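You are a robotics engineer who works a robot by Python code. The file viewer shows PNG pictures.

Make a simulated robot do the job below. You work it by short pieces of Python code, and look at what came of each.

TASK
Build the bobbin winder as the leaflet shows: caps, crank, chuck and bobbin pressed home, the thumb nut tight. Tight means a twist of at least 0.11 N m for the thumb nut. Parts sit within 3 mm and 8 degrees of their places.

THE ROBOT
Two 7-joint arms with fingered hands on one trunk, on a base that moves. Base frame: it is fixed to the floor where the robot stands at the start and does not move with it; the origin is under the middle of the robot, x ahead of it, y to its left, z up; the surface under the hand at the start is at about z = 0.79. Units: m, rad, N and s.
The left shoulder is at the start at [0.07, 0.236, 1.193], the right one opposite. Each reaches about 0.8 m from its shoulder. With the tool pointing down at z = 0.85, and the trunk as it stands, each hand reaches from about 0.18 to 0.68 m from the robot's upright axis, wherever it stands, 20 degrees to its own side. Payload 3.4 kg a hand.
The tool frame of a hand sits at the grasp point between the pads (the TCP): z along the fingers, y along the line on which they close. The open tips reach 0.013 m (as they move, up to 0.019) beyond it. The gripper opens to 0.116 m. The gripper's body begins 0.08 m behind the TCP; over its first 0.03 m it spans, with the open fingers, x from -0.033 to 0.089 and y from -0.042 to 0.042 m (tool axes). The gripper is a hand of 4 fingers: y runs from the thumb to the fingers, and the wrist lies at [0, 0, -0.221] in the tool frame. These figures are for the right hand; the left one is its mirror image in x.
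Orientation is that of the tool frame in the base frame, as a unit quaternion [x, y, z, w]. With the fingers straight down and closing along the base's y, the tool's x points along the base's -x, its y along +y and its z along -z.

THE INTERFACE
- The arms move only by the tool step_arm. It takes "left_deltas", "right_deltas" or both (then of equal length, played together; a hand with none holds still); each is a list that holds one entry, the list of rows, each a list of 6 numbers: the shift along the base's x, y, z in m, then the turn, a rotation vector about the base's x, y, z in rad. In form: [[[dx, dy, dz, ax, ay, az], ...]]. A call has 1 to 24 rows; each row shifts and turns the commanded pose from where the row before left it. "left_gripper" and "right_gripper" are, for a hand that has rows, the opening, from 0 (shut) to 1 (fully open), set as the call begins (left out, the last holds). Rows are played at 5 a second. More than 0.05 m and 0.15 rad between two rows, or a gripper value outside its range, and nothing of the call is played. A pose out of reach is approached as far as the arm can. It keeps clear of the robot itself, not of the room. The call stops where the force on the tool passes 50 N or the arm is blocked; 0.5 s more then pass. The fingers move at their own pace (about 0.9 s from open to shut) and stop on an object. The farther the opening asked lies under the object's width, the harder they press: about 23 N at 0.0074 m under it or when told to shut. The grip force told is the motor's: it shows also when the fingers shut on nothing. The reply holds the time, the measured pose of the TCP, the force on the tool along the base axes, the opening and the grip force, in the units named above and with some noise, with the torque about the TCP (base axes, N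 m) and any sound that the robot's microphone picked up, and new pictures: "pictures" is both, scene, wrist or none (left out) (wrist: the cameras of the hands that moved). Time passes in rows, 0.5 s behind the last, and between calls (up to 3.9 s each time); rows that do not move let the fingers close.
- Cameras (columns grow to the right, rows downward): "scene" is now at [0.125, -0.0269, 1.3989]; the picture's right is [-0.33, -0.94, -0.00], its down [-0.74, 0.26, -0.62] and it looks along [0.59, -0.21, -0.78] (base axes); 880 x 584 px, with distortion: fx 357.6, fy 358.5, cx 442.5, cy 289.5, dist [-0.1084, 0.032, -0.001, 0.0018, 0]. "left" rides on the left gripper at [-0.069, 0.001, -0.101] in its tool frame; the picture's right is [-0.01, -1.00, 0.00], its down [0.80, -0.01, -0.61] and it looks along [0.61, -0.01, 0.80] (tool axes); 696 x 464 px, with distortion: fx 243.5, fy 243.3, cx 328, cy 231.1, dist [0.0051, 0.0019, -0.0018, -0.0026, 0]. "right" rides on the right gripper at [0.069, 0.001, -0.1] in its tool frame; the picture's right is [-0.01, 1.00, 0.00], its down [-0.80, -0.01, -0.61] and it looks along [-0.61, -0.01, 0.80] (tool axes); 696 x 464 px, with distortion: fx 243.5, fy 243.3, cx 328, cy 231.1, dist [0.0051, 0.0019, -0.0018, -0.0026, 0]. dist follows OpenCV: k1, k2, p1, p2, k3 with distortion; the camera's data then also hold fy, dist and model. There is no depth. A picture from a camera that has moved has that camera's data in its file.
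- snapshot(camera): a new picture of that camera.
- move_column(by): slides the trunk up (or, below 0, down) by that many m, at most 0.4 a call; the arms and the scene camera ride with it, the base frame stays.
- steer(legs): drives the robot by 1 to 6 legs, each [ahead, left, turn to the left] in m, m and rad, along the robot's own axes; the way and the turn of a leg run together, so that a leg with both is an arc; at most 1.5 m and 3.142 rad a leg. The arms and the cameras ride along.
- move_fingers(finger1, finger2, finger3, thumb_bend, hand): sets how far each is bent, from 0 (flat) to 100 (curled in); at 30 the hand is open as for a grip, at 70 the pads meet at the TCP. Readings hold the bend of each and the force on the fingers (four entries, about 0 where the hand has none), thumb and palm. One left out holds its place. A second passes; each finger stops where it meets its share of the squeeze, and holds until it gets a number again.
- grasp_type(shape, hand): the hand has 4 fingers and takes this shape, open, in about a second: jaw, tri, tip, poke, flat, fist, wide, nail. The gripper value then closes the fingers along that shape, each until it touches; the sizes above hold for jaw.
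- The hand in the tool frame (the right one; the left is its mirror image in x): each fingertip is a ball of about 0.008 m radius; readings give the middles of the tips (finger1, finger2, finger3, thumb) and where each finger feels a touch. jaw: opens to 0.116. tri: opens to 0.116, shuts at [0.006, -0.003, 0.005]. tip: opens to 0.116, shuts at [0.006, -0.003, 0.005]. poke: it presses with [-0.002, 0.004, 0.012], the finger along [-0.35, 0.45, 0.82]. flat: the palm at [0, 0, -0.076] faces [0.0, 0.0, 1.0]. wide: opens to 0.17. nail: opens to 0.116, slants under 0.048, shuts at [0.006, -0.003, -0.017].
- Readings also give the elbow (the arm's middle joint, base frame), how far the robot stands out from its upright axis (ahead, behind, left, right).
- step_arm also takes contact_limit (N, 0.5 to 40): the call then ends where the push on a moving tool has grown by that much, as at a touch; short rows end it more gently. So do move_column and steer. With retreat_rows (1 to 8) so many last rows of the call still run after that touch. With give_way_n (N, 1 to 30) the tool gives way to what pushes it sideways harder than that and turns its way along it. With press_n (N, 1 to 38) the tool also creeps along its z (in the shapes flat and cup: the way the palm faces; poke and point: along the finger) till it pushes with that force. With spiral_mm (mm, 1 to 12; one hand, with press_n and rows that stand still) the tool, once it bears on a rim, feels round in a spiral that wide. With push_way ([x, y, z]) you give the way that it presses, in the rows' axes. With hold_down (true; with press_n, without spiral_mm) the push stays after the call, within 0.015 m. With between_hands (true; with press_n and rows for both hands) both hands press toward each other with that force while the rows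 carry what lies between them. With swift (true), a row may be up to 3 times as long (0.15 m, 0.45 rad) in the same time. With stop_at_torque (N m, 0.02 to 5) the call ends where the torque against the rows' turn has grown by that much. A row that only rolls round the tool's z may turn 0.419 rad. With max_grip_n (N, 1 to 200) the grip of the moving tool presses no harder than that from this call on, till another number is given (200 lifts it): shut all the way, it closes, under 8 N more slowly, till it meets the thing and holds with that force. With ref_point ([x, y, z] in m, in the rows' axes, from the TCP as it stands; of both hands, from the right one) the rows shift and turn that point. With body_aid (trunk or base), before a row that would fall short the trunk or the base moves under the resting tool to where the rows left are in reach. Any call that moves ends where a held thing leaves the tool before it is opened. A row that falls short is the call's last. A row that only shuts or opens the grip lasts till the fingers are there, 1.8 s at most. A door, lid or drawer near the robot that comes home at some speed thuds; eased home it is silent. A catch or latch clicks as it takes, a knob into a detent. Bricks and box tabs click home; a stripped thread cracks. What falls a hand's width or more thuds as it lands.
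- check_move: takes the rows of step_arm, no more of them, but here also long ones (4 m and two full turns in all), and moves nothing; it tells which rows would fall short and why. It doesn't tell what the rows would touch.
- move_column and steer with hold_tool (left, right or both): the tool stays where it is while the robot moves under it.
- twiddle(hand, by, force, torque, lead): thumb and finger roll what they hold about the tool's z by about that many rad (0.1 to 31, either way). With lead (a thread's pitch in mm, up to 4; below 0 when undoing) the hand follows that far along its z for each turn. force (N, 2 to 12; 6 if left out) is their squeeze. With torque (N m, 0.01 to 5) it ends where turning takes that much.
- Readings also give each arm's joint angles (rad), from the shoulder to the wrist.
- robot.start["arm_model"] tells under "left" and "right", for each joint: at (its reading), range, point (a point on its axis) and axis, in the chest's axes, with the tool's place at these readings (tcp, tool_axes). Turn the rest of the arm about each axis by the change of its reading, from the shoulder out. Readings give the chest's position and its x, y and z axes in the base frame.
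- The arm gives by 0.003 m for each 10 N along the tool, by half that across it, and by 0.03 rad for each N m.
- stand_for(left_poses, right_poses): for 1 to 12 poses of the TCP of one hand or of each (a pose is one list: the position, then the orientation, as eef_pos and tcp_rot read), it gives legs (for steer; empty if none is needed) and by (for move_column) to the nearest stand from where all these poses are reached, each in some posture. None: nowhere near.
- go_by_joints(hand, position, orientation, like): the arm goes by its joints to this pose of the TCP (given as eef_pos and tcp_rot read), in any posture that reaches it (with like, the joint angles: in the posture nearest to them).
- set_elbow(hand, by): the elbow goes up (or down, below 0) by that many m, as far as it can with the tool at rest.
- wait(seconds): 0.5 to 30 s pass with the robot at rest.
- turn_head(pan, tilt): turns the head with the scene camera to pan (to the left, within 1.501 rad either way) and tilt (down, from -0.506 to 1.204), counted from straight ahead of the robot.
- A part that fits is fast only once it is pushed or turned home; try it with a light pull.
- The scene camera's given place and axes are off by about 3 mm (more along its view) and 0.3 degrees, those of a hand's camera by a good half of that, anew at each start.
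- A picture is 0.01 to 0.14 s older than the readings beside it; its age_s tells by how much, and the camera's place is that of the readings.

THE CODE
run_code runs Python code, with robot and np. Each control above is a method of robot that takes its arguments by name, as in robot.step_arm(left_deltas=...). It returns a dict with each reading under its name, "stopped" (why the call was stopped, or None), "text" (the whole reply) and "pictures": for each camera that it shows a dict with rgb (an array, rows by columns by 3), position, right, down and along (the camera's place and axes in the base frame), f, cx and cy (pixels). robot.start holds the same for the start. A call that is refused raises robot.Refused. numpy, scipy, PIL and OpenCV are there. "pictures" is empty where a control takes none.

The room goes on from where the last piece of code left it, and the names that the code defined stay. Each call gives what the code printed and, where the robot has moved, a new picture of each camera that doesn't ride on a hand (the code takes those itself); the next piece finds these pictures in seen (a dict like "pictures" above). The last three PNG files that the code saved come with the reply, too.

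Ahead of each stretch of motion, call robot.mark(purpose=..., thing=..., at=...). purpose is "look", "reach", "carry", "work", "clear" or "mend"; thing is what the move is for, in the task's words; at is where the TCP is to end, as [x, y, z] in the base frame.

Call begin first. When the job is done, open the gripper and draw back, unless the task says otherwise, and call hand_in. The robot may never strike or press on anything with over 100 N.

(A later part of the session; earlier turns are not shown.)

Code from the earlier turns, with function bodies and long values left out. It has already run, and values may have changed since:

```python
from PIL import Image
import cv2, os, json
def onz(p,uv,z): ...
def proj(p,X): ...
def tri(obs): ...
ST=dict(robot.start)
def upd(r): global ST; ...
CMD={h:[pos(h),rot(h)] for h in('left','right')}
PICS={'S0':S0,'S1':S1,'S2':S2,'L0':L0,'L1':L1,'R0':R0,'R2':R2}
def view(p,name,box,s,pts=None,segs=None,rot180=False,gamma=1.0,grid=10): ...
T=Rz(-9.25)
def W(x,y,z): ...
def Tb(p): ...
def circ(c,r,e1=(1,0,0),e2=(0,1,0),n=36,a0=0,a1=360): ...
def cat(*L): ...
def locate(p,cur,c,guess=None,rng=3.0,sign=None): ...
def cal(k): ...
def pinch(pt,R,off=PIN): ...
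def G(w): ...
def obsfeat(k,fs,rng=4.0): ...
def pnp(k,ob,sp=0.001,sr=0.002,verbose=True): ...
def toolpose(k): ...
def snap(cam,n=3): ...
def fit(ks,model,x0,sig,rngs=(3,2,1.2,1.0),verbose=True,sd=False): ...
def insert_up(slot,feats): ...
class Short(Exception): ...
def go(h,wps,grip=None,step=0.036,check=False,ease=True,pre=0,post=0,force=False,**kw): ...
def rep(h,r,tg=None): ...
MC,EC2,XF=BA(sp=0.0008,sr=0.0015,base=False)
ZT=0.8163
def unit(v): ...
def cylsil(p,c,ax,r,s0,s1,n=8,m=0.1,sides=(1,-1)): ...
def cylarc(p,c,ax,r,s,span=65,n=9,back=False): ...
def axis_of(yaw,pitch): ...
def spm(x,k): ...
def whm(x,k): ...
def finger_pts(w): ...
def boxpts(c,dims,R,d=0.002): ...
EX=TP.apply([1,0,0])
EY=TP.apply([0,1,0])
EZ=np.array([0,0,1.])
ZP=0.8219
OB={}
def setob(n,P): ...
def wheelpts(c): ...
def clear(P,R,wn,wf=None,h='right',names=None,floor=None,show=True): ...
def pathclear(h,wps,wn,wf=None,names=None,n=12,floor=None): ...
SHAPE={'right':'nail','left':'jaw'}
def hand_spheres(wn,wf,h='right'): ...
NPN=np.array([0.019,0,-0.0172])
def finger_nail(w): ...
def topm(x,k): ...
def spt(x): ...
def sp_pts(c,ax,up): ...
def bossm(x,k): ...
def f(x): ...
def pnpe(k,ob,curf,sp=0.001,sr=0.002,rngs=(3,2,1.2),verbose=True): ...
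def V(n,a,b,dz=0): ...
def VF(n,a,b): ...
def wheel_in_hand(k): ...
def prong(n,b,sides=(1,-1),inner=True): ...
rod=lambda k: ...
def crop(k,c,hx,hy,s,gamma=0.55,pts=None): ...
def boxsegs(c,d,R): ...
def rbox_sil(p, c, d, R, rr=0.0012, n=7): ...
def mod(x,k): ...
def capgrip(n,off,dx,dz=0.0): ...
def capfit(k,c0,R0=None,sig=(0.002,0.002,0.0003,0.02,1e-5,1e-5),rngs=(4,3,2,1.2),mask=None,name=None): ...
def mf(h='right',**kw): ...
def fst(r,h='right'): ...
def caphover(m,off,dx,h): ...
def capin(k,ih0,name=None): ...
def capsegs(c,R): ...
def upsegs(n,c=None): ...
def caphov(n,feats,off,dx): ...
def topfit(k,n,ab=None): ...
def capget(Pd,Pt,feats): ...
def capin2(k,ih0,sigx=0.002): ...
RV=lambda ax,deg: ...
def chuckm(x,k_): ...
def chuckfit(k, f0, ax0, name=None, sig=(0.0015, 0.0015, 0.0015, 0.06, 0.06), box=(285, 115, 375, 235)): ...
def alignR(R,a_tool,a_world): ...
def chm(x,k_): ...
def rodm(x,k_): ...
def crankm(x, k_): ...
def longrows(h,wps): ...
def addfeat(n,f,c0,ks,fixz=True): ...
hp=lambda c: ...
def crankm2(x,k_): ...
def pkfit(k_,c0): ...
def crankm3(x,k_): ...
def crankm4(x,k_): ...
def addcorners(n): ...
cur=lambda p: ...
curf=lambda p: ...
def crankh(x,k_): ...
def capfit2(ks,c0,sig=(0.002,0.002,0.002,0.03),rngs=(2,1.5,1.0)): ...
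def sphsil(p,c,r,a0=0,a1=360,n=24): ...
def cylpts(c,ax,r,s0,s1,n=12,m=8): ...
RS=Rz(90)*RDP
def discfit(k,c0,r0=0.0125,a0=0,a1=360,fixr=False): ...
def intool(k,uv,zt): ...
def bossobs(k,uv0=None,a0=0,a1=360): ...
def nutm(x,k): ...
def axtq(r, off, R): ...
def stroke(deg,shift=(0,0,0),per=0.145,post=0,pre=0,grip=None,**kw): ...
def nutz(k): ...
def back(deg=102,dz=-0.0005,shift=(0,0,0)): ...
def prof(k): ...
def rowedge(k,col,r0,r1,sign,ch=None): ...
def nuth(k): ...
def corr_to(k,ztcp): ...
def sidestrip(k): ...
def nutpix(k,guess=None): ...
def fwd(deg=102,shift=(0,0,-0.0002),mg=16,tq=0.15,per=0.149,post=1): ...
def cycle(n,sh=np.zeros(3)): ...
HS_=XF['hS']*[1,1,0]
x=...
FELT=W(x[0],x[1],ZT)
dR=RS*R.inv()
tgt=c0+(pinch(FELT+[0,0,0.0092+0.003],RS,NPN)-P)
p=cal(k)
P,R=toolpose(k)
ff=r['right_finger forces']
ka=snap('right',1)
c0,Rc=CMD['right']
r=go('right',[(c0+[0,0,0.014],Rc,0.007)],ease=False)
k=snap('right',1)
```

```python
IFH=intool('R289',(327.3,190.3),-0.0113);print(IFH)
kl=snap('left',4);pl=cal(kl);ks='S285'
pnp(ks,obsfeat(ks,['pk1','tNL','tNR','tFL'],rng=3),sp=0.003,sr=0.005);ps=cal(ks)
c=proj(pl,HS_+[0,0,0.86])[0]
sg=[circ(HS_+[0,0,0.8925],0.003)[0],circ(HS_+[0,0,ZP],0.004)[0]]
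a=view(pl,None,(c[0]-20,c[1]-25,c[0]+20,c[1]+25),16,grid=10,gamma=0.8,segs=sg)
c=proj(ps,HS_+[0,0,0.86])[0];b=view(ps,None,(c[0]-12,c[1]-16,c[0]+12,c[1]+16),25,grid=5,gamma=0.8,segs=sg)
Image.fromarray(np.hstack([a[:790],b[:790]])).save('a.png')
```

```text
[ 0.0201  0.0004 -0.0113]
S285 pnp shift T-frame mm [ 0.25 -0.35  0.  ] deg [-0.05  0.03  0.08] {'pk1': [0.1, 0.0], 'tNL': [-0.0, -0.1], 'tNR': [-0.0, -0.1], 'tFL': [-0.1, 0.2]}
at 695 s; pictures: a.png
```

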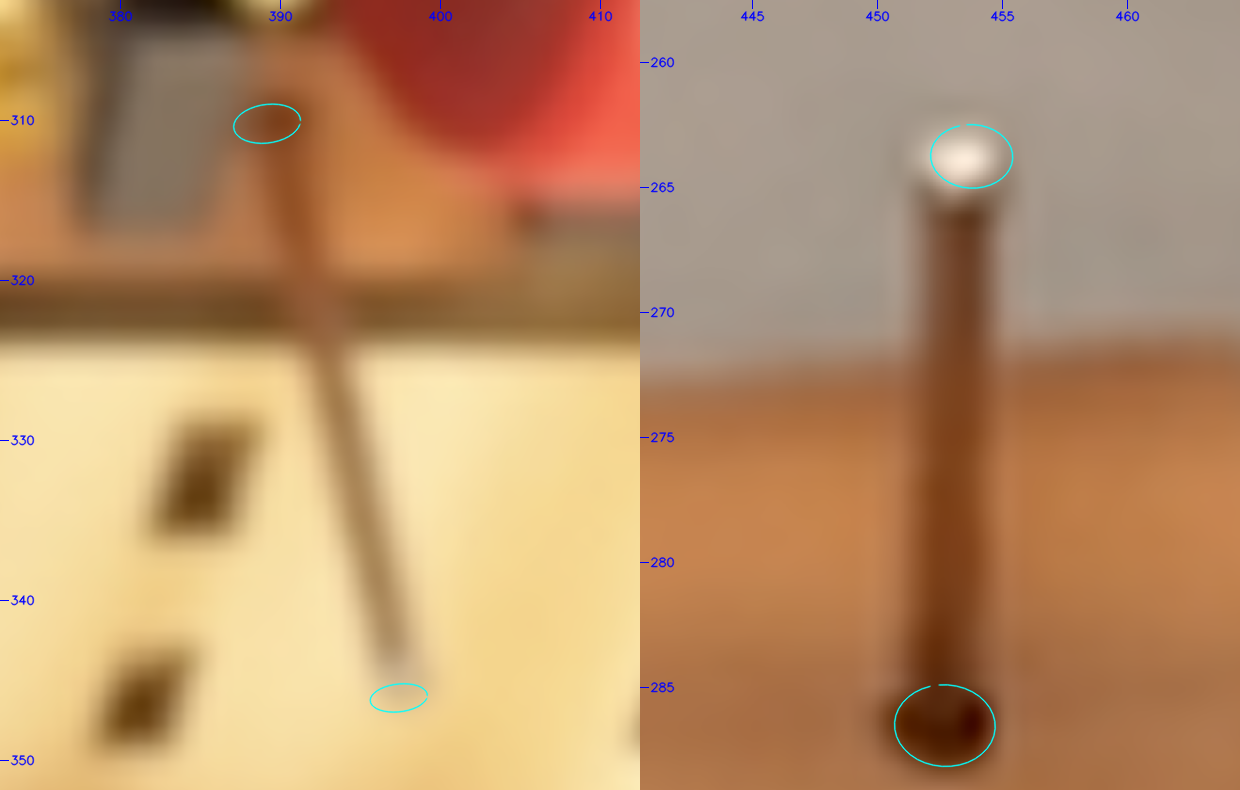

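```python
OB.pop('felt',None)
IFB=IFH+[0,0,0.003]
c0,Rc=CMD['right']
PT=HS_+T.apply([0,0.0002,0.892])
tgt=pinch(PT+[0,0,0.005],RS,IFB)+T.apply([-0.0008,-0.0008,-0.0005])
wps=[(W(0.602,-0.09,0.885),RS),(tgt+T.apply([0,-0.045,0.008]),RS),(tgt+T.apply([0,-0.01,0.004]),RS,0.025),(tgt,RS,0.012)]
print(pathclear('right',wps,0.026,0.0))
r=go('right',wps,post=1);fst(r)
k=snap('right',2);ks=snap('scene',3);kl=snap('left',3);print(k,ks,kl)
view(PICS[k],'a.png',(255,100,400,260),6,grid=20,gamma=0.9)
c=proj(cal(ks),PT)[0];a=view(PICS[ks],None,(c[0]-22,c[1]-20,c[0]+22,c[1]+28),16,grid=10,gamma=0.8)
c=proj(cal(kl),PT)[0];b=view(PICS[kl],None,(c[0]-22,c[1]-30,c[0]+22,c[1]+18),16,grid=10,gamma=0.8)
Image.fromarray(np.hstack([a[:760],b[:760]])).save('b.png')
```

```text
{'pin': 12.4}
[698.8] r cmd=[0.5971 0.0428 0.8882] read-cmd=[-1.6  1.  -0.1] cam-cmd=[-0.9  0.8 -1. ] rot=[0.1 0.4 0.2] F'=[1.9 1.  0.6] Tq'=[-0.02 -0.    0.03] w=0.0063 ff=[0.2, 0.0, 0.1, 0.0, 1.9, 0.0] stop=stopped in row 11 (right hand): the held thing left the tool; the comm
[698.8] nail w=0.0063 gf=0.0 bend=[72.0, 76.0, 75.0, 48.0] ff=[0.2, 0.0, 0.1, 0.0, 1.9, 0.0] F'=[1.9 1.  0.6] tips=[[18.4, 14.2, -17.0], [-19.1, 6.0, -15.8], [-18.7, -6.2, -15.9], [19.0, -14.8, -16.7]] touch=[None, None, None, [0.021, -0.0134, -0.008]]
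R291 S292 L293
at 699 s; pictures: scene, a.png, b.png
```

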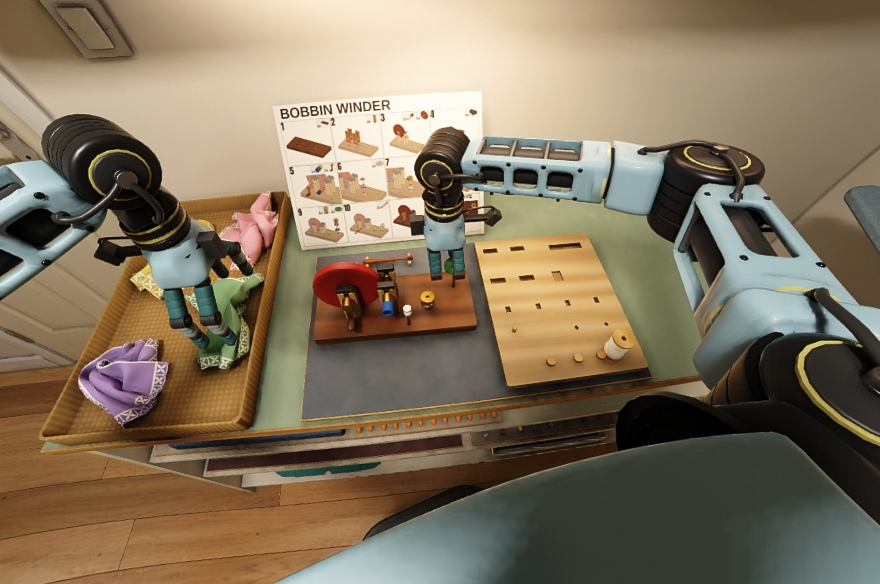

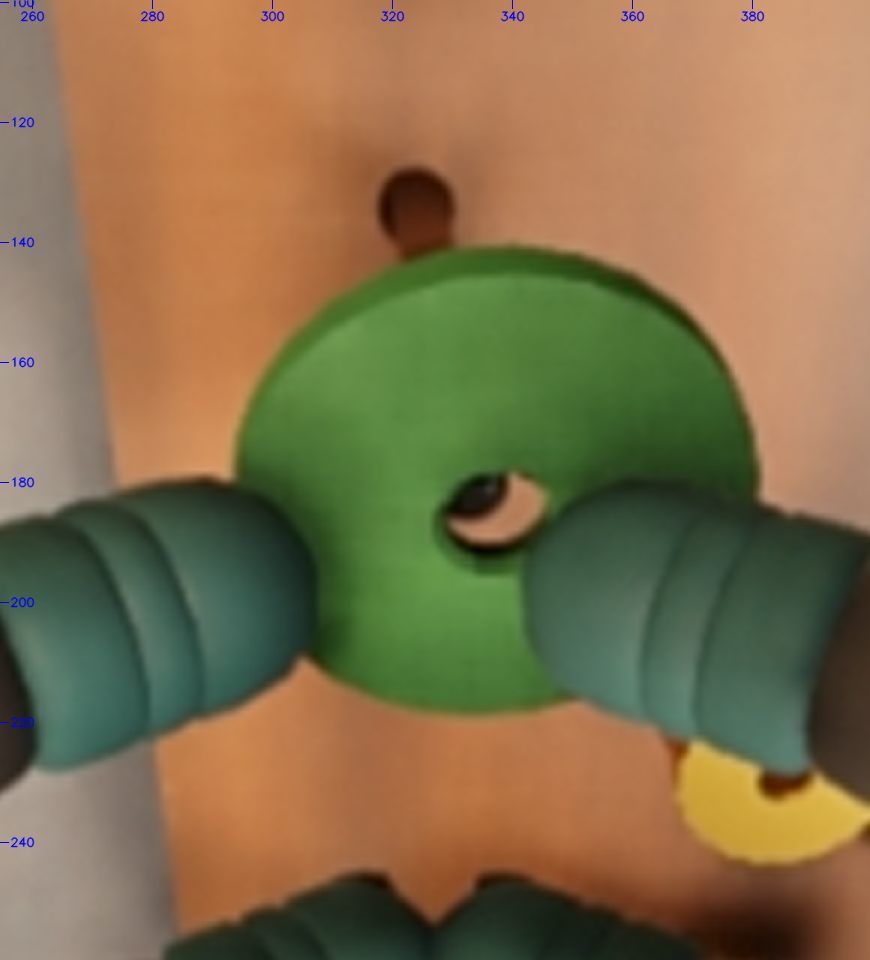

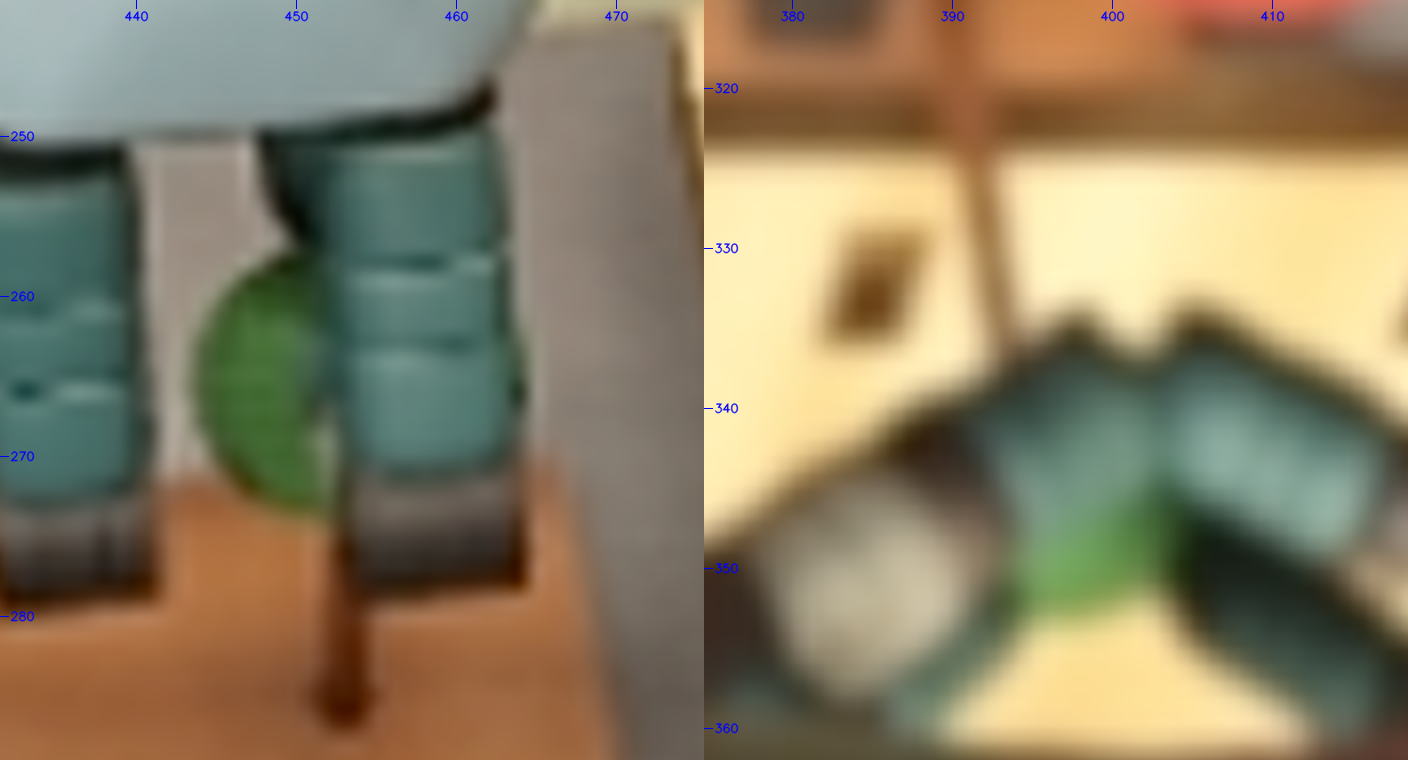

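```python
c0,Rc=CMD['right']
tg=c0+T.apply([0.0025,-0.0005,-0.003])
robot.mark(purpose='mend',thing='felt',at=tg.tolist())
r=go('right',[(c0+T.apply([0.001,-0.0003,-0.002]),Rc,0.0011),(tg,Rc,0.001)],ease=False,post=1,contact_limit=3);fst(r)
k=snap('right',2);ks=snap('scene',2);print(k,ks)
view(PICS[k],'a.png',(255,100,400,260),6,grid=20,gamma=0.9)
c=proj(cal(ks),PT)[0];view(PICS[ks],'b.png',(c[0]-22,c[1]-20,c[0]+22,c[1]+34),14,grid=10,gamma=0.8)
```

```text
[699.6] r cmd=[0.5983 0.0432 0.8847] read-cmd=[-3.1  0.8  3.6] cam-cmd=[-2.1  0.4  2.6] rot=[-0.   0.1 -0. ] F'=[1.3 0.7 0.9] Tq'=[-0.01  0.04  0.06] w=0.0059 ff=[0.0, 0.0, 0.0, 0.0, 1.6, 0.1] stop=stopped in row 2 (right hand): the held thing left the tool; the comma
[699.6] nail w=0.0059 gf=5.1 bend=[77.0, 76.0, 76.0, 48.0] ff=[0.0, 0.0, 0.0, 0.0, 1.6, 0.1] F'=[1.3 0.7 0.9] tips=[[19.7, 5.0, -19.4], [-18.9, 5.9, -17.2], [-18.8, -5.9, -15.5], [18.7, -14.3, -18.3]] touch=[None, None, None, [0.0199, -0.012, -0.0104]]
R294 S295
at 700 s; pictures: scene, a.png, b.png
```

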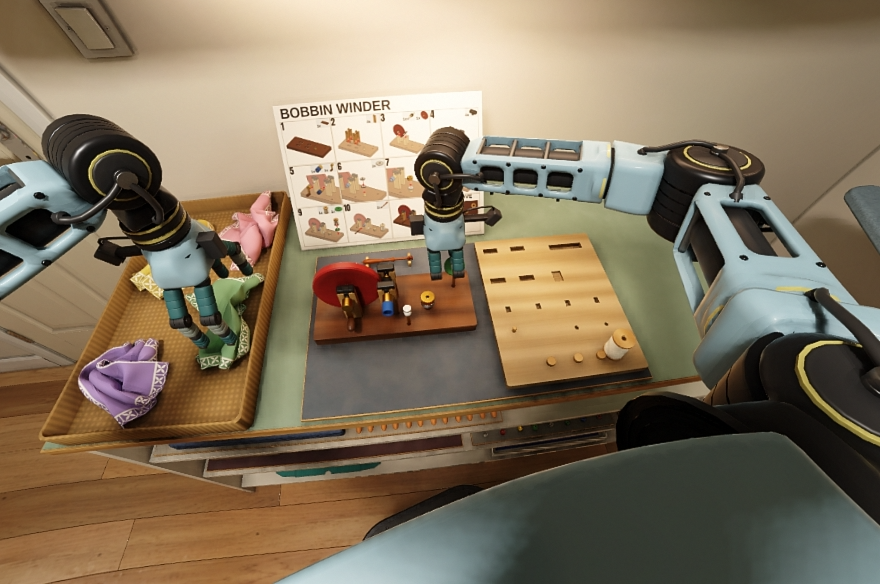

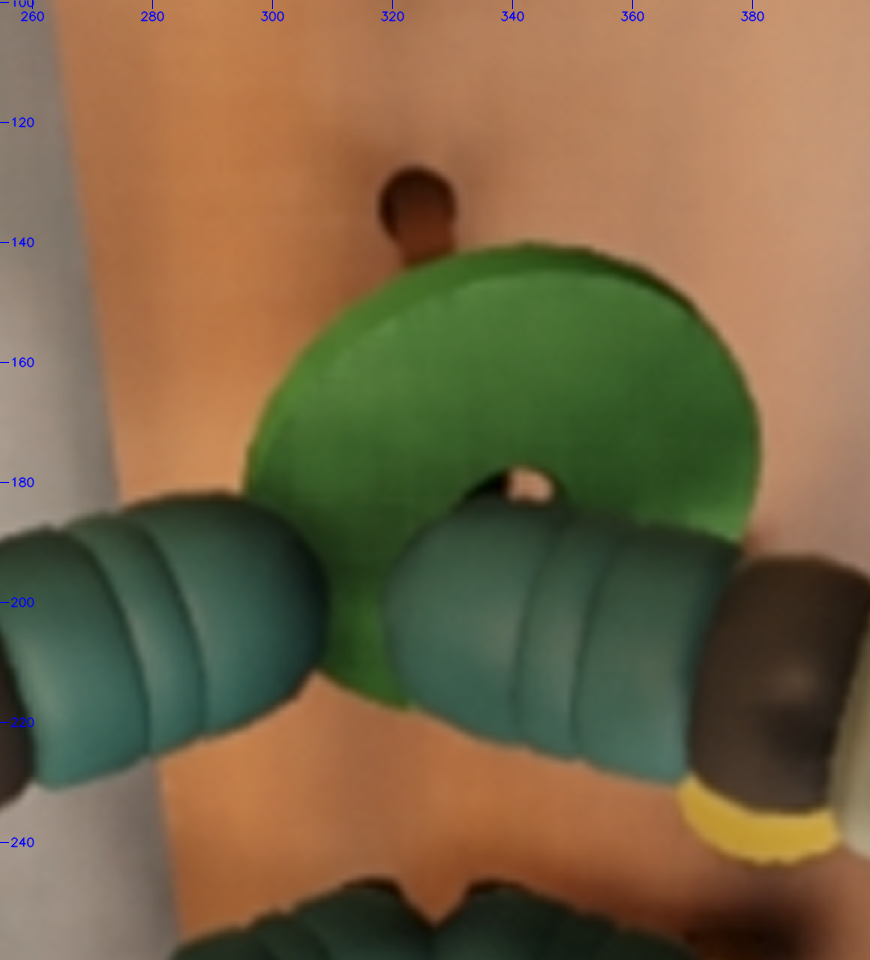

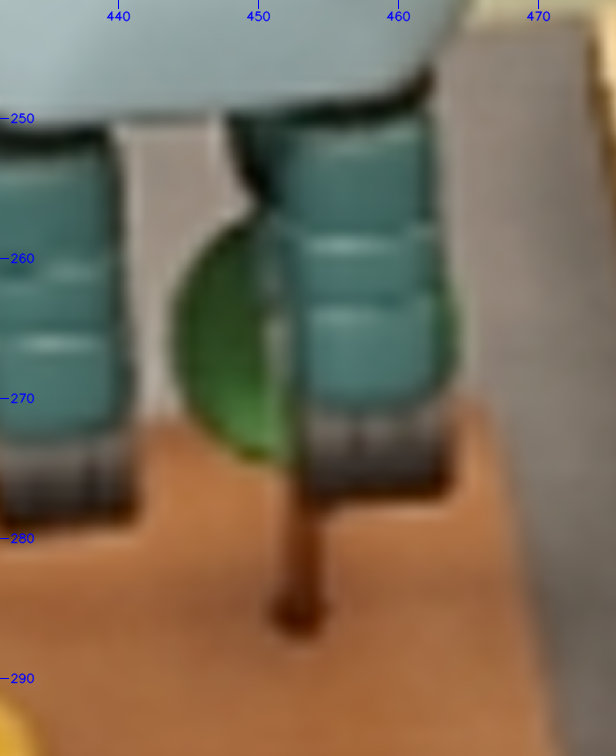

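```python
robot.mark(purpose='mend',thing='felt',at=CMD['right'][0].tolist())
r=go('right',[],pre=3,grip=G(0.04),max_grip_n=200);fst(r)
k=snap('right',2);ks=snap('scene',2);print(k,ks)
view(PICS[k],'a.png',(235,70,420,260),5,grid=20,gamma=0.9)
c=proj(cal(ks),PT)[0];view(PICS[ks],'b.png',(c[0]-32,c[1]-20,c[0]+32,c[1]+44),12,grid=10,gamma=0.8)
```

```text
[701.1] r cmd=[0.5957 0.0438 0.8878] read-cmd=[-2.1  0.6 -1. ] cam-cmd=[-0.3  0.8 -0.7] rot=[ 0.  -0.1  0.1] F'=[-0.2  0.5  0.6] Tq'=[-0.02  0.02  0.02] w=0.0396 ff=[0.1, 0.0, 0.1, 0.0, 0.1, 0.0] stop=None
[701.1] nail w=0.0396 gf=0.2 bend=[60.0, 60.0, 60.0, 48.0] ff=[0.1, 0.0, 0.1, 0.0, 0.1, 0.0] F'=[-0.2  0.5  0.6] tips=[[18.9, 25.3, -16.1], [-18.4, 26.3, -16.5], [-19.7, -26.7, -15.6], [18.2, -26.3, -15.5]] touch=None
R296 S297
at 701 s; pictures: scene, a.png, b.png
```

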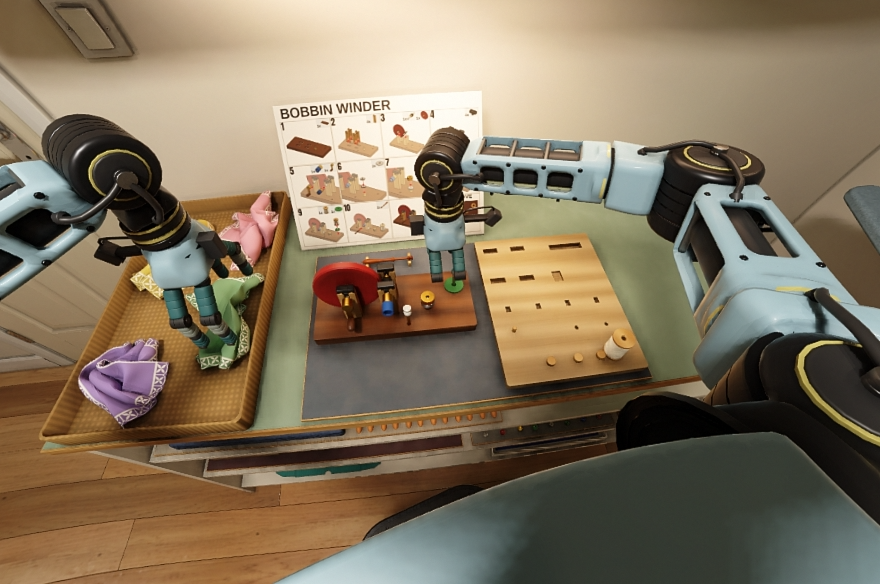

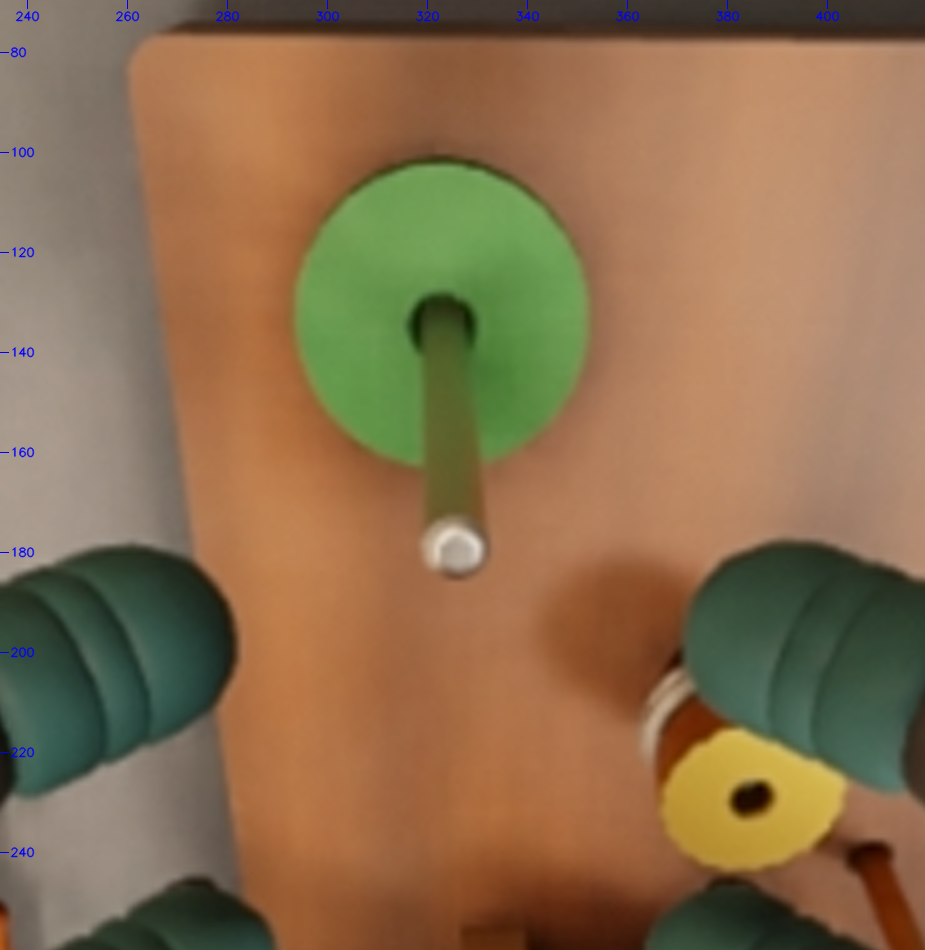

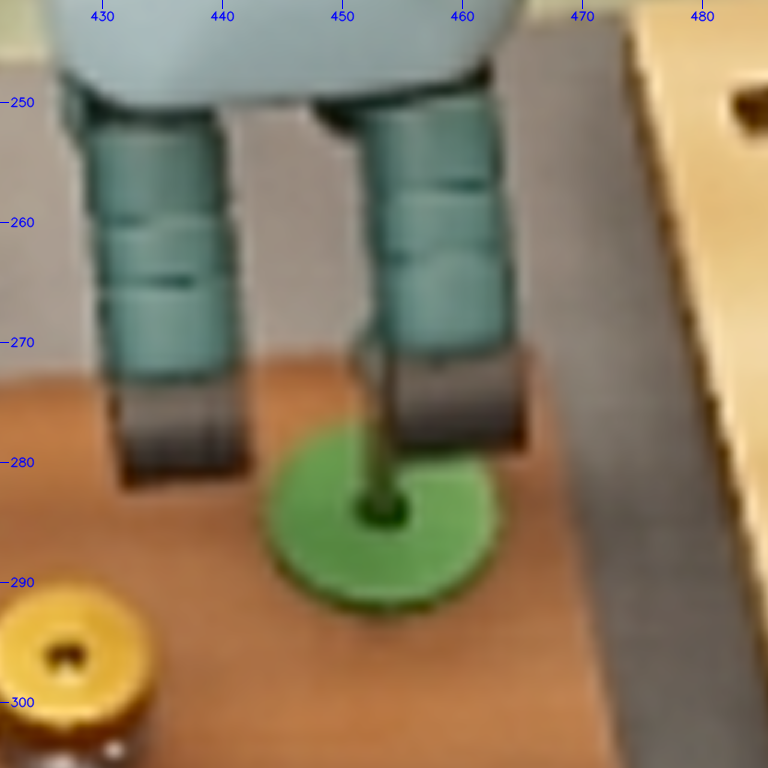

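```python
setob('felt',cylpts(HS_,EZ,0.019,ZP,ZP+0.003,24,2))
k='R296'
XF['fe']=HS_+[0,0,ZP+0.003]
uv,res,g=locate(cal(k),circ(XF['nt'],0.0033,EX,EY,20),XF['nt'],rng=3)
pnp(k,{'nt':uv,'fe':np.array([322.9,134.6])},sp=0.0015,sr=0.002)
print('pin top',Tb(onz(cal(k),(325.7,179.6),0.892)))
X,res=tri([(cal('R275'),(465.5,42)),(cal('S264'),(622.4,337.4))]);print('spool top',Tb(X),res)
SP=W(0.424,-0.2428,0.868)
ims=[]
for q,box in[('R275',(380,0,520,110)),('R284',(630,10,696,130))]:
    ims.append(cv2.resize(view(cal(q),None,box,6,grid=20,segs=[circ(SP,0.02)[0],circ(SP,0.0045)[0],circ(SP*[1,1,0]+[0,0,ZT],0.02)[0]]),None,fx=1,fy=1)[:660])
Image.fromarray(np.hstack(ims)).save('a.png')
c0,Rc=CMD['right']
hv=SP+[0,0,0.04]
wps=[(c0+T.apply([0,-0.02,0.012]),RS),(W(0.47,-0.18,0.915),RS),(hv,RS)]
print(pathclear('right',wps,0.04))
robot.mark(purpose='reach',thing='thread spool',at=(SP-[0,0,0.005]).tolist())
r=go('right',wps)
r=upd(robot.grasp_type(shape='jaw',hand='right'));SHAPE['right']='jaw'
k=snap('right');ks=snap('scene');print(k,ks)
view(PICS[k],'b.png',(100,60,560,330),2.4,grid=20,gamma=1.0)
```

```text
R296 pnp shift T-frame mm [-0.57  0.27 -0.13] deg [ 0.01 -0.    0.03] {'nt': [0.1, -0.1], 'fe': [-0.1, 0.1]}
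pin top [0.5953 0.0229 0.892 ]
spool top [ 0.4247 -0.2429  0.8671] [array([ 1.3, -1.4]), array([-0.3, -0.1])]
{}
[704.1] r cmd=[ 0.424  -0.2428  0.908 ] read-cmd=[ 0.7  1.6 -0.7] cam-cmd=[2.1 0.5 0.4] rot=[ 0.2 -0.2  0.3] F'=[-0.8 -0.4  0.1] Tq'=[-0.01 -0.   -0.01] w=0.0396 ff=[0.0, 0.1, 0.0, 0.0, 0.0, 0.0] stop=None
R298 S299
at 705 s; pictures: scene, a.png, b.png
```

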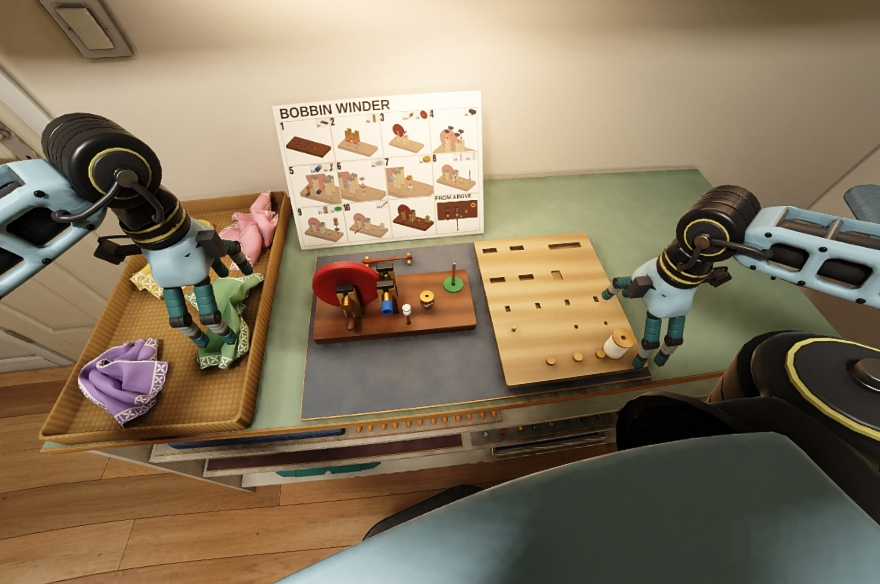

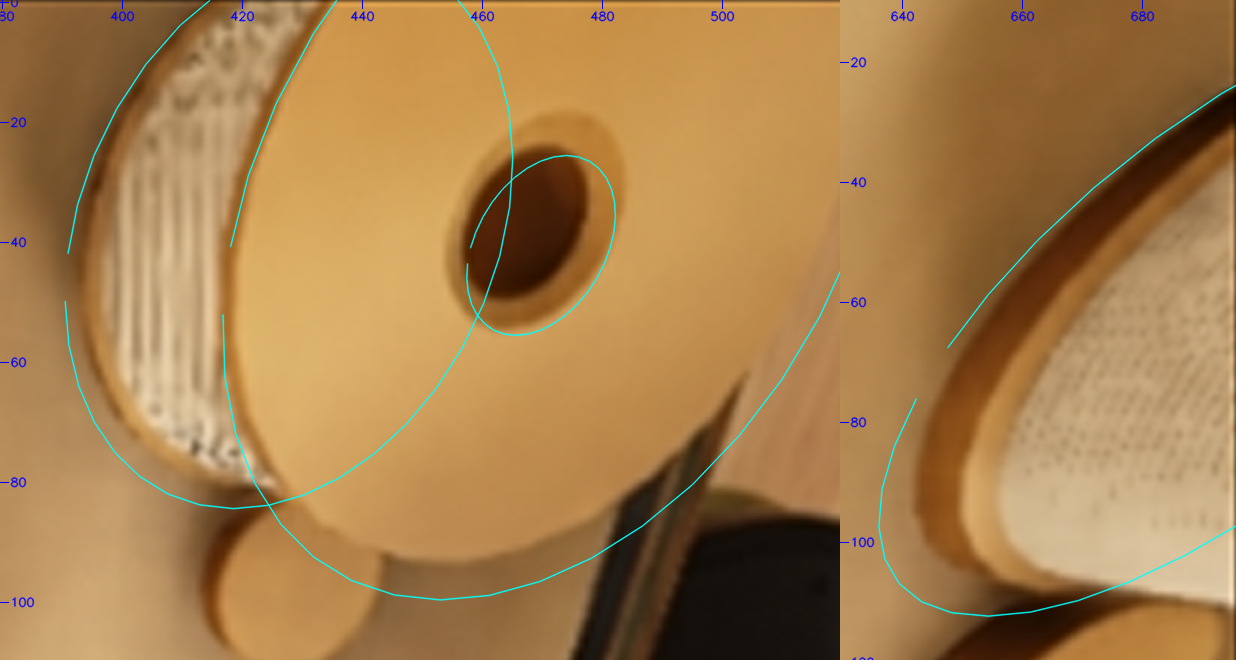

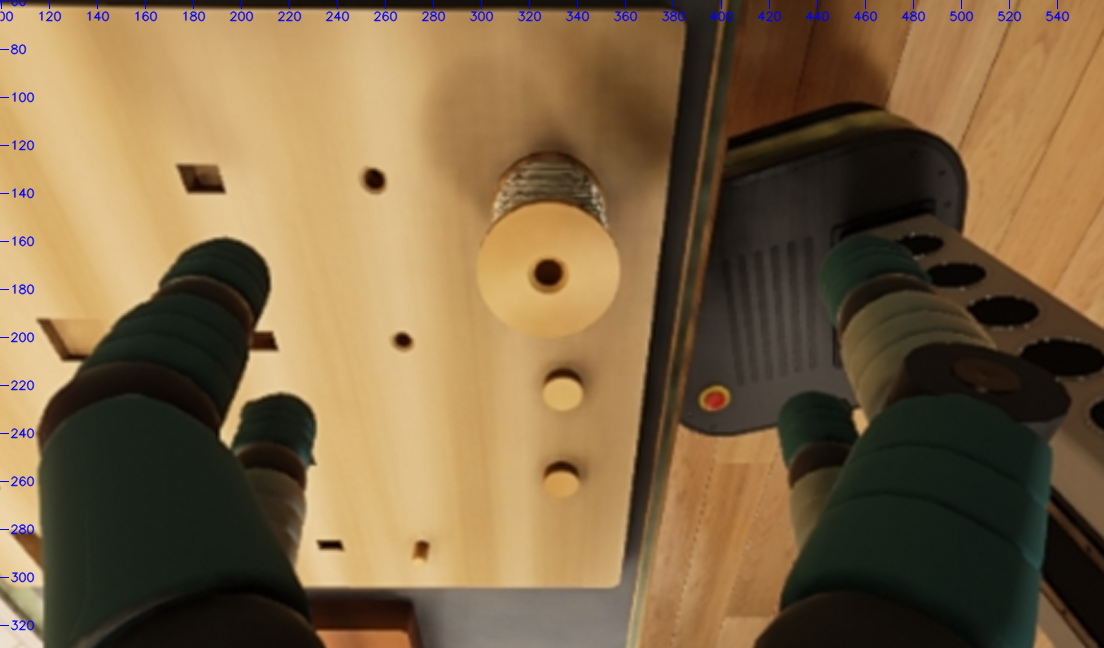

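```python
k='R298'
pnp(k,{'gh':np.array([255.3,134.3]),'ph':np.array([267.2,201.3]),**obsfeat(k,['pk1'],rng=4)},sp=0.002,sr=0.003)
X,res=tri([(cal('R275'),(469,36.5)),(cal('S264'),(622.4,337.4)),(cal(k),(327.8,174))]);print(Tb(X),res)
xt=Tb(X)
x=fit([k,'R275'],lambda x,k_:cat(circ(W(*x[:3]),x[3],EX,EY,40) if k_=='R298' else circ(W(*x[:3]),x[3],EX,EY,20,-20,150),circ(W(*x[:3]),x[4],EX,EY,20)),[*xt,0.0188,0.0055],[0.001,0.001,0.002,0.001,0.001],sd=True);print(x)
SP=W(*x[:3]);p=cal(k);P,R=toolpose(k);print(Tb(P))
view(p,'a.png',(285,115,370,210),9,grid=10,segs=[circ(SP,x[3])[0],circ(SP,x[4])[0],circ(SP*[1,1,0]+[0,0,ZT],x[3])[0]])
```

```text
R298 pnp shift T-frame mm [-1.11  1.42 -0.08] deg [-0.01  0.05  0.14] {'gh': [-0.1, -0.0], 'ph': [0.0, 0.1], 'pk1': [0.2, -0.1]}
[ 0.4245 -0.2441  0.8665] [array([-1.3,  0.1]), array([0.2, 0.1]), array([0.3, 0.5])]
med res px 0.23 n 92 sd [0.1  0.06 0.23 0.07 0.06]
[ 0.4243 -0.2441  0.8667  0.0189  0.0054]
[ 0.4249 -0.2412  0.9086]
at 705 s; pictures: a.png
```

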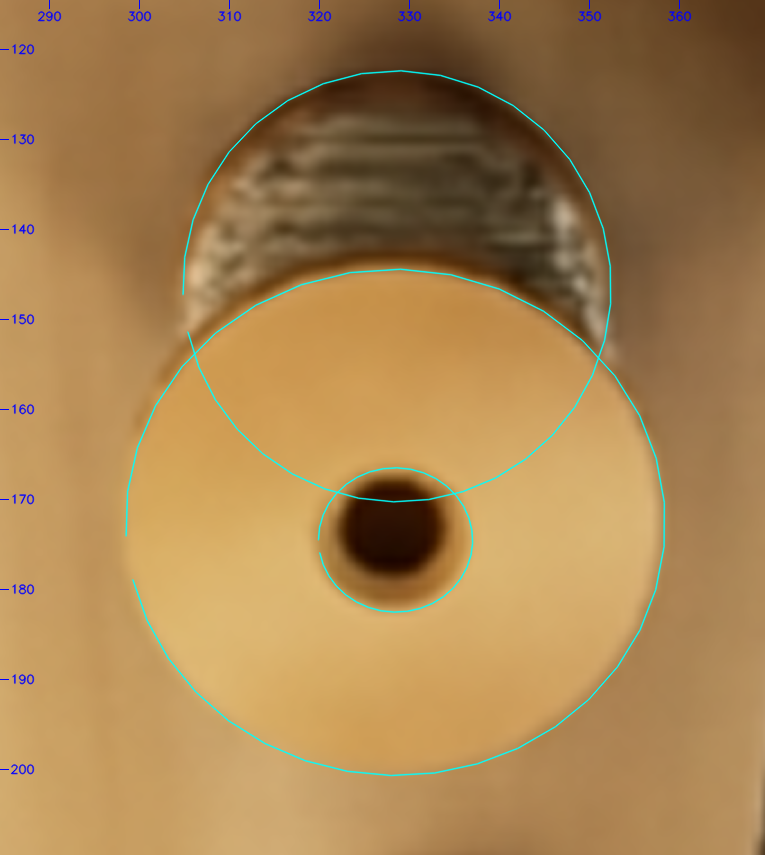

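```python
c0,Rc=CMD['right'];dR=RS*R.inv()
tgt=c0+(SP-[0,0,0.006]-P)
r=go('right',[(tgt+[0,0,0.022],dR*Rc,0.009),(tgt,dR*Rc,0.008)],grip=G(0.04),ease=False,post=1)
ka=snap('right',1)
top=intool(ka,locate(cal(ka),circ(SP,0.0054,EX,EY,20),SP,rng=5)[0],-0.006);print('top in tool',top)
if np.linalg.norm(top[:2])>0.0012:
    c0,Rc=CMD['right'];r=go('right',[(c0+Rc.apply([top[0],top[1],0]),Rc,0.003)],ease=False)
r=go('right',[],pre=4,grip=0,max_grip_n=10);fst(r)
ff=r['right_finger forces']
if min(ff[0],ff[1],ff[2],ff[4])>1.5:
    c0,Rc=CMD['right']
    robot.mark(purpose='carry',thing='thread spool',at=(HS_+[0,0,ZP+0.003+0.0444]).tolist())
    r=go('right',[(c0+[0,0,0.022],Rc,0.009)],ease=False);fst(r)
k=snap('right',2);ks=snap('scene',2);print(ka,k,ks)
Image.fromarray(np.hstack([view(PICS[q],None,(260,130,400,290),5,grid=20,gamma=1.0) for q in(ka,k)])).save('a.png')
view(PICS[ks],'b.png',(585,300,675,390),9,grid=10,gamma=1.0)
```

```text
[707.7] r cmd=[ 0.4234 -0.2457  0.86  ] read-cmd=[-1.6 -0.3 -1. ] cam-cmd=[ 0.1 -0.2 -0.1] rot=[0.  0.  0.2] F'=[0.  0.5 0.8] Tq'=[0.02 0.   0.04] w=0.0391 ff=[0.1, 0.0, 0.1, 0.0, 0.1, 0.1] stop=None
top in tool [ 0.0008 -0.0016 -0.006 ]
[708.3] r cmd=[ 0.425  -0.2465  0.86  ] read-cmd=[-3.3  1.3 -1. ] cam-cmd=[-0.5  1.5 -1.2] rot=[-0.   0.2  0.2] F'=[0.  0.4 0. ] Tq'=[0.01 0.   0.  ] w=0.0391 ff=[0.0, 0.0, 0.1, 0.0, 0.0, 0.0] stop=None
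[710.2] r cmd=[ 0.425  -0.2465  0.86  ] read-cmd=[-3.2  1.3 -1. ] cam-cmd=[-0.4  1.5 -1.3] rot=[-0.   0.1  0.2] F'=[-0.1  0.2  0.1] Tq'=[-0.    0.02  0.  ] w=0.0146 ff=[9.1, 10.1, 8.5, 0.0, 10.2, 0.0] stop=None
[710.2] jaw w=0.0146 gf=10.3 bend=[66.0, 66.0, 66.0, 65.0] ff=[9.1, 10.1, 8.5, 0.0, 10.2, 0.0] F'=[-0.1  0.2  0.1] tips=[[19.0, 13.5, 3.6], [-19.2, 14.5, 4.5], [-19.2, -13.9, 4.1], [19.1, -13.7, 3.4]] touch=[[0.0138, 0.0102, 0.004], [-0.0148, 0.0102, 0.0041], [-0.014, -0.0099, 0.0039], [0.0156, -0.0087, 0.0039]]
[711.3] r cmd=[ 0.425  -0.2465  0.882 ] read-cmd=[-1.8  2.4 -0.7] cam-cmd=[-0.2  1.5 -0.7] rot=[-0.   0.1  0.3] F'=[ 0.2 -0.5  0.5] Tq'=[ 0.01 -0.02 -0.04] w=0.0146 ff=[9.1, 10.2, 8.5, 0.1, 10.4, 0.1] stop=None
[711.3] jaw w=0.0146 gf=10.3 bend=[66.0, 66.0, 66.0, 65.0] ff=[9.1, 10.2, 8.5, 0.1, 10.4, 0.1] F'=[ 0.2 -0.5  0.5] tips=[[18.8, 13.0, 4.1], [-19.2, 14.5, 4.5], [-19.2, -13.9, 4.1], [19.1, -13.7, 3.4]] touch=[[0.0139, 0.01, 0.0041], [-0.0153, 0.0098, 0.004], [-0.0145, -0.0099, 0.0038], [0.0154, -0.0091, 0.0033]]
R300 R301 S302
at 711 s; pictures: scene, a.png, b.png
```

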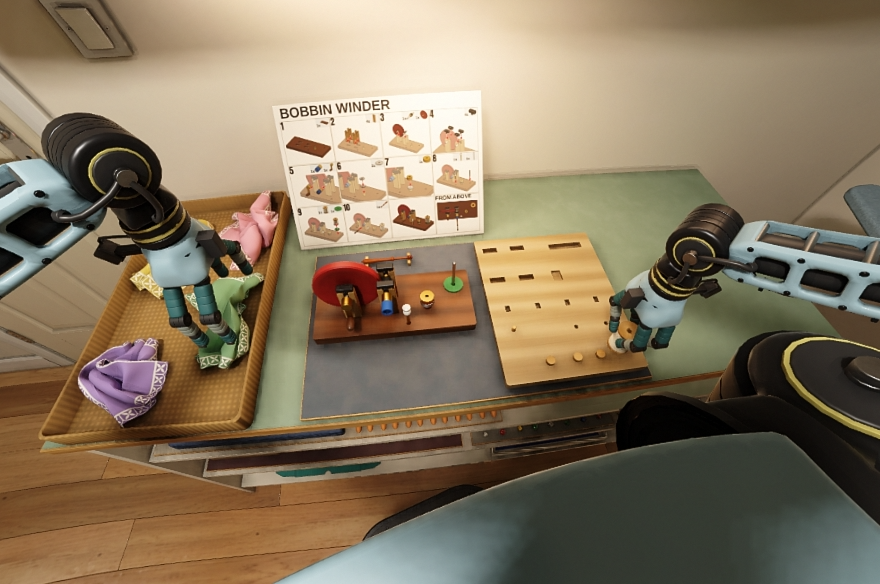

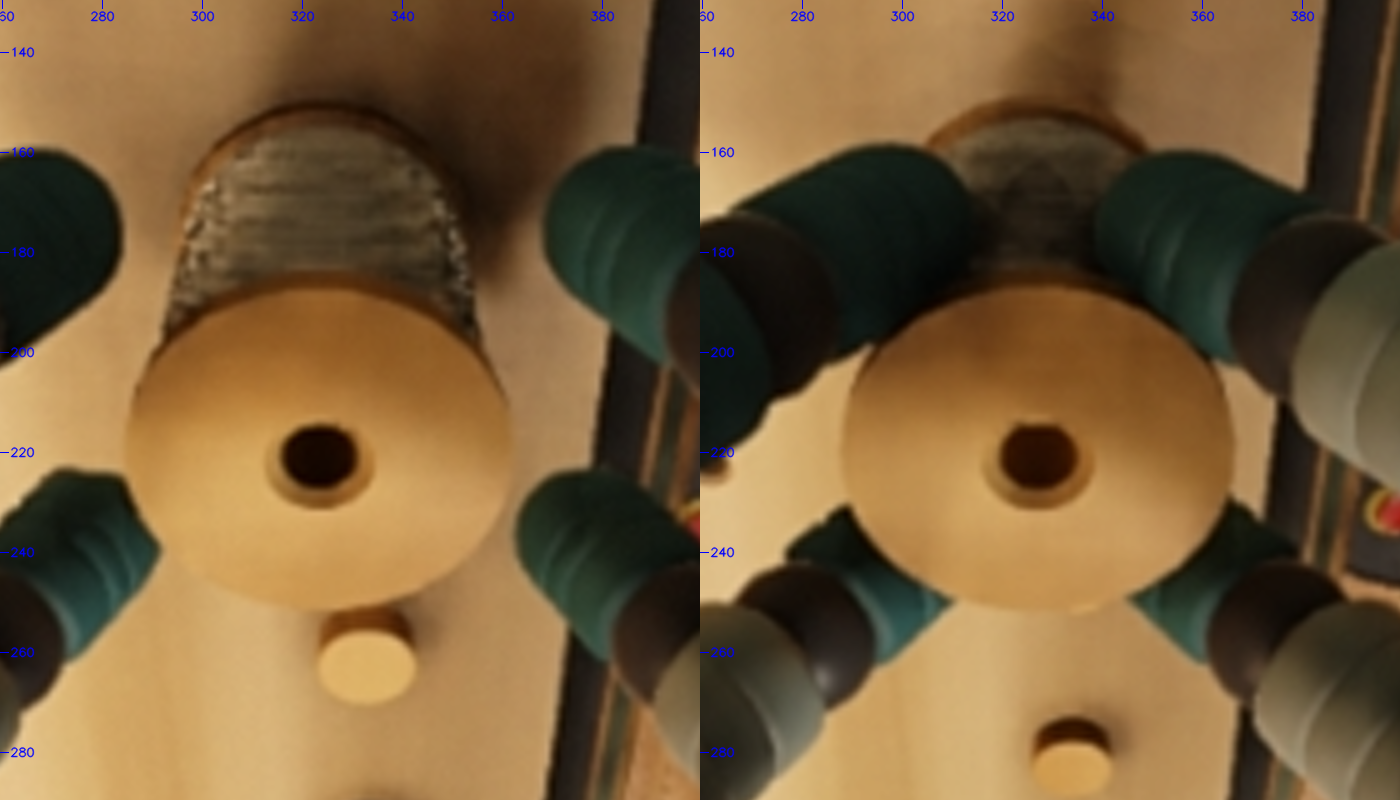

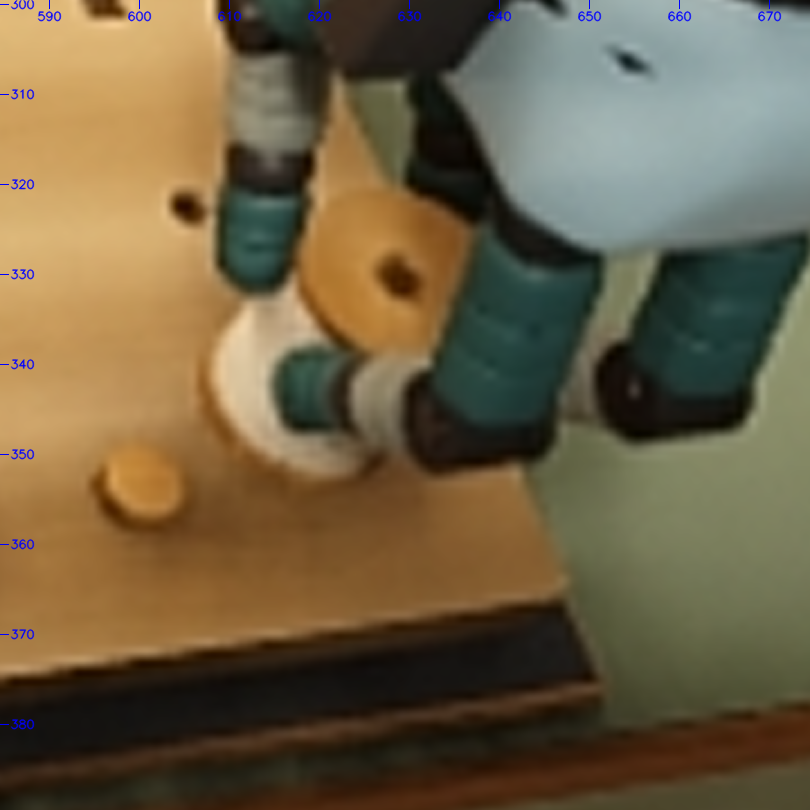

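```python
OB.pop('spool',None)
ITOP=intool('R301',(327.2,222.3),-0.007);print(ITOP)
nb=intool('R301',(326.8,148.8),0.0434);print('bottom centre',nb-[0.0189,0,0])
IBOT=np.array([0.5*(ITOP[0]+nb[0]-0.0189),nb[1],0.0434]);print(IBOT)
PT=W(0.5955,0.023,0.892)
c0,Rc=CMD['right']
tgt=pinch(PT+[0,0,0.006],RS,IBOT)+T.apply([0,-0.0008,0.0])
wps=[(c0+T.apply([0.004,0.006,0.022]),RS,0.02),(tgt+T.apply([-0.03,-0.045,0.006]),RS),(tgt+T.apply([-0.005,-0.008,0.004]),RS,0.025),(tgt,RS,0.012)]
print(pathclear('right',wps,0.012))
r=go('right',wps,post=1);fst(r)
k=snap('right',2);ks=snap('scene',3);kl=snap('left',3);print(k,ks,kl)
view(PICS[k],'a.png',(255,90,420,270),5.5,grid=20,gamma=0.9)
c=proj(cal(ks),PT)[0];a=view(PICS[ks],None,(c[0]-22,c[1]-20,c[0]+22,c[1]+28),16,grid=10,gamma=0.8)
c=proj(cal(kl),PT)[0];b=view(PICS[kl],None,(c[0]-22,c[1]-25,c[0]+22,c[1]+23),16,grid=10,gamma=0.8)
Image.fromarray(np.hstack([a[:760],b[:760]])).save('b.png')
```

```text
[ 0.0007  0.0002 -0.007 ]
bottom centre [-0.0001 -0.0001  0.0434]
[ 0.0003 -0.0001  0.0434]
{}
[714.6] r cmd=[0.5954 0.0225 0.9414] read-cmd=[-2.1  0.  -1.3] cam-cmd=[-1.2 -0.3 -0. ] rot=[ 0.  -0.1  0.2] F'=[-0.   0.3 -0.9] Tq'=[-0.04  0.01  0.  ] w=0.0153 ff=[9.6, 11.5, 11.2, 0.0, 13.1, 0.0] stop=None
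[714.6] jaw w=0.0153 gf=9.9 bend=[67.0, 66.0, 66.0, 65.0] ff=[9.6, 11.5, 11.2, 0.0, 13.1, 0.0] F'=[-0.   0.3 -0.9] tips=[[18.8, 13.0, 4.1], [-19.2, 14.5, 4.5], [-19.2, -13.9, 4.1], [19.2, -13.8, 3.5]] touch=[[0.0135, 0.0096, 0.0034], [-0.0148, 0.0099, 0.0047], [-0.015, -0.0096, 0.0041], [0.0158, -0.01, 0.0039]]
R303 S304 L305
at 715 s; pictures: scene, a.png, b.png
```

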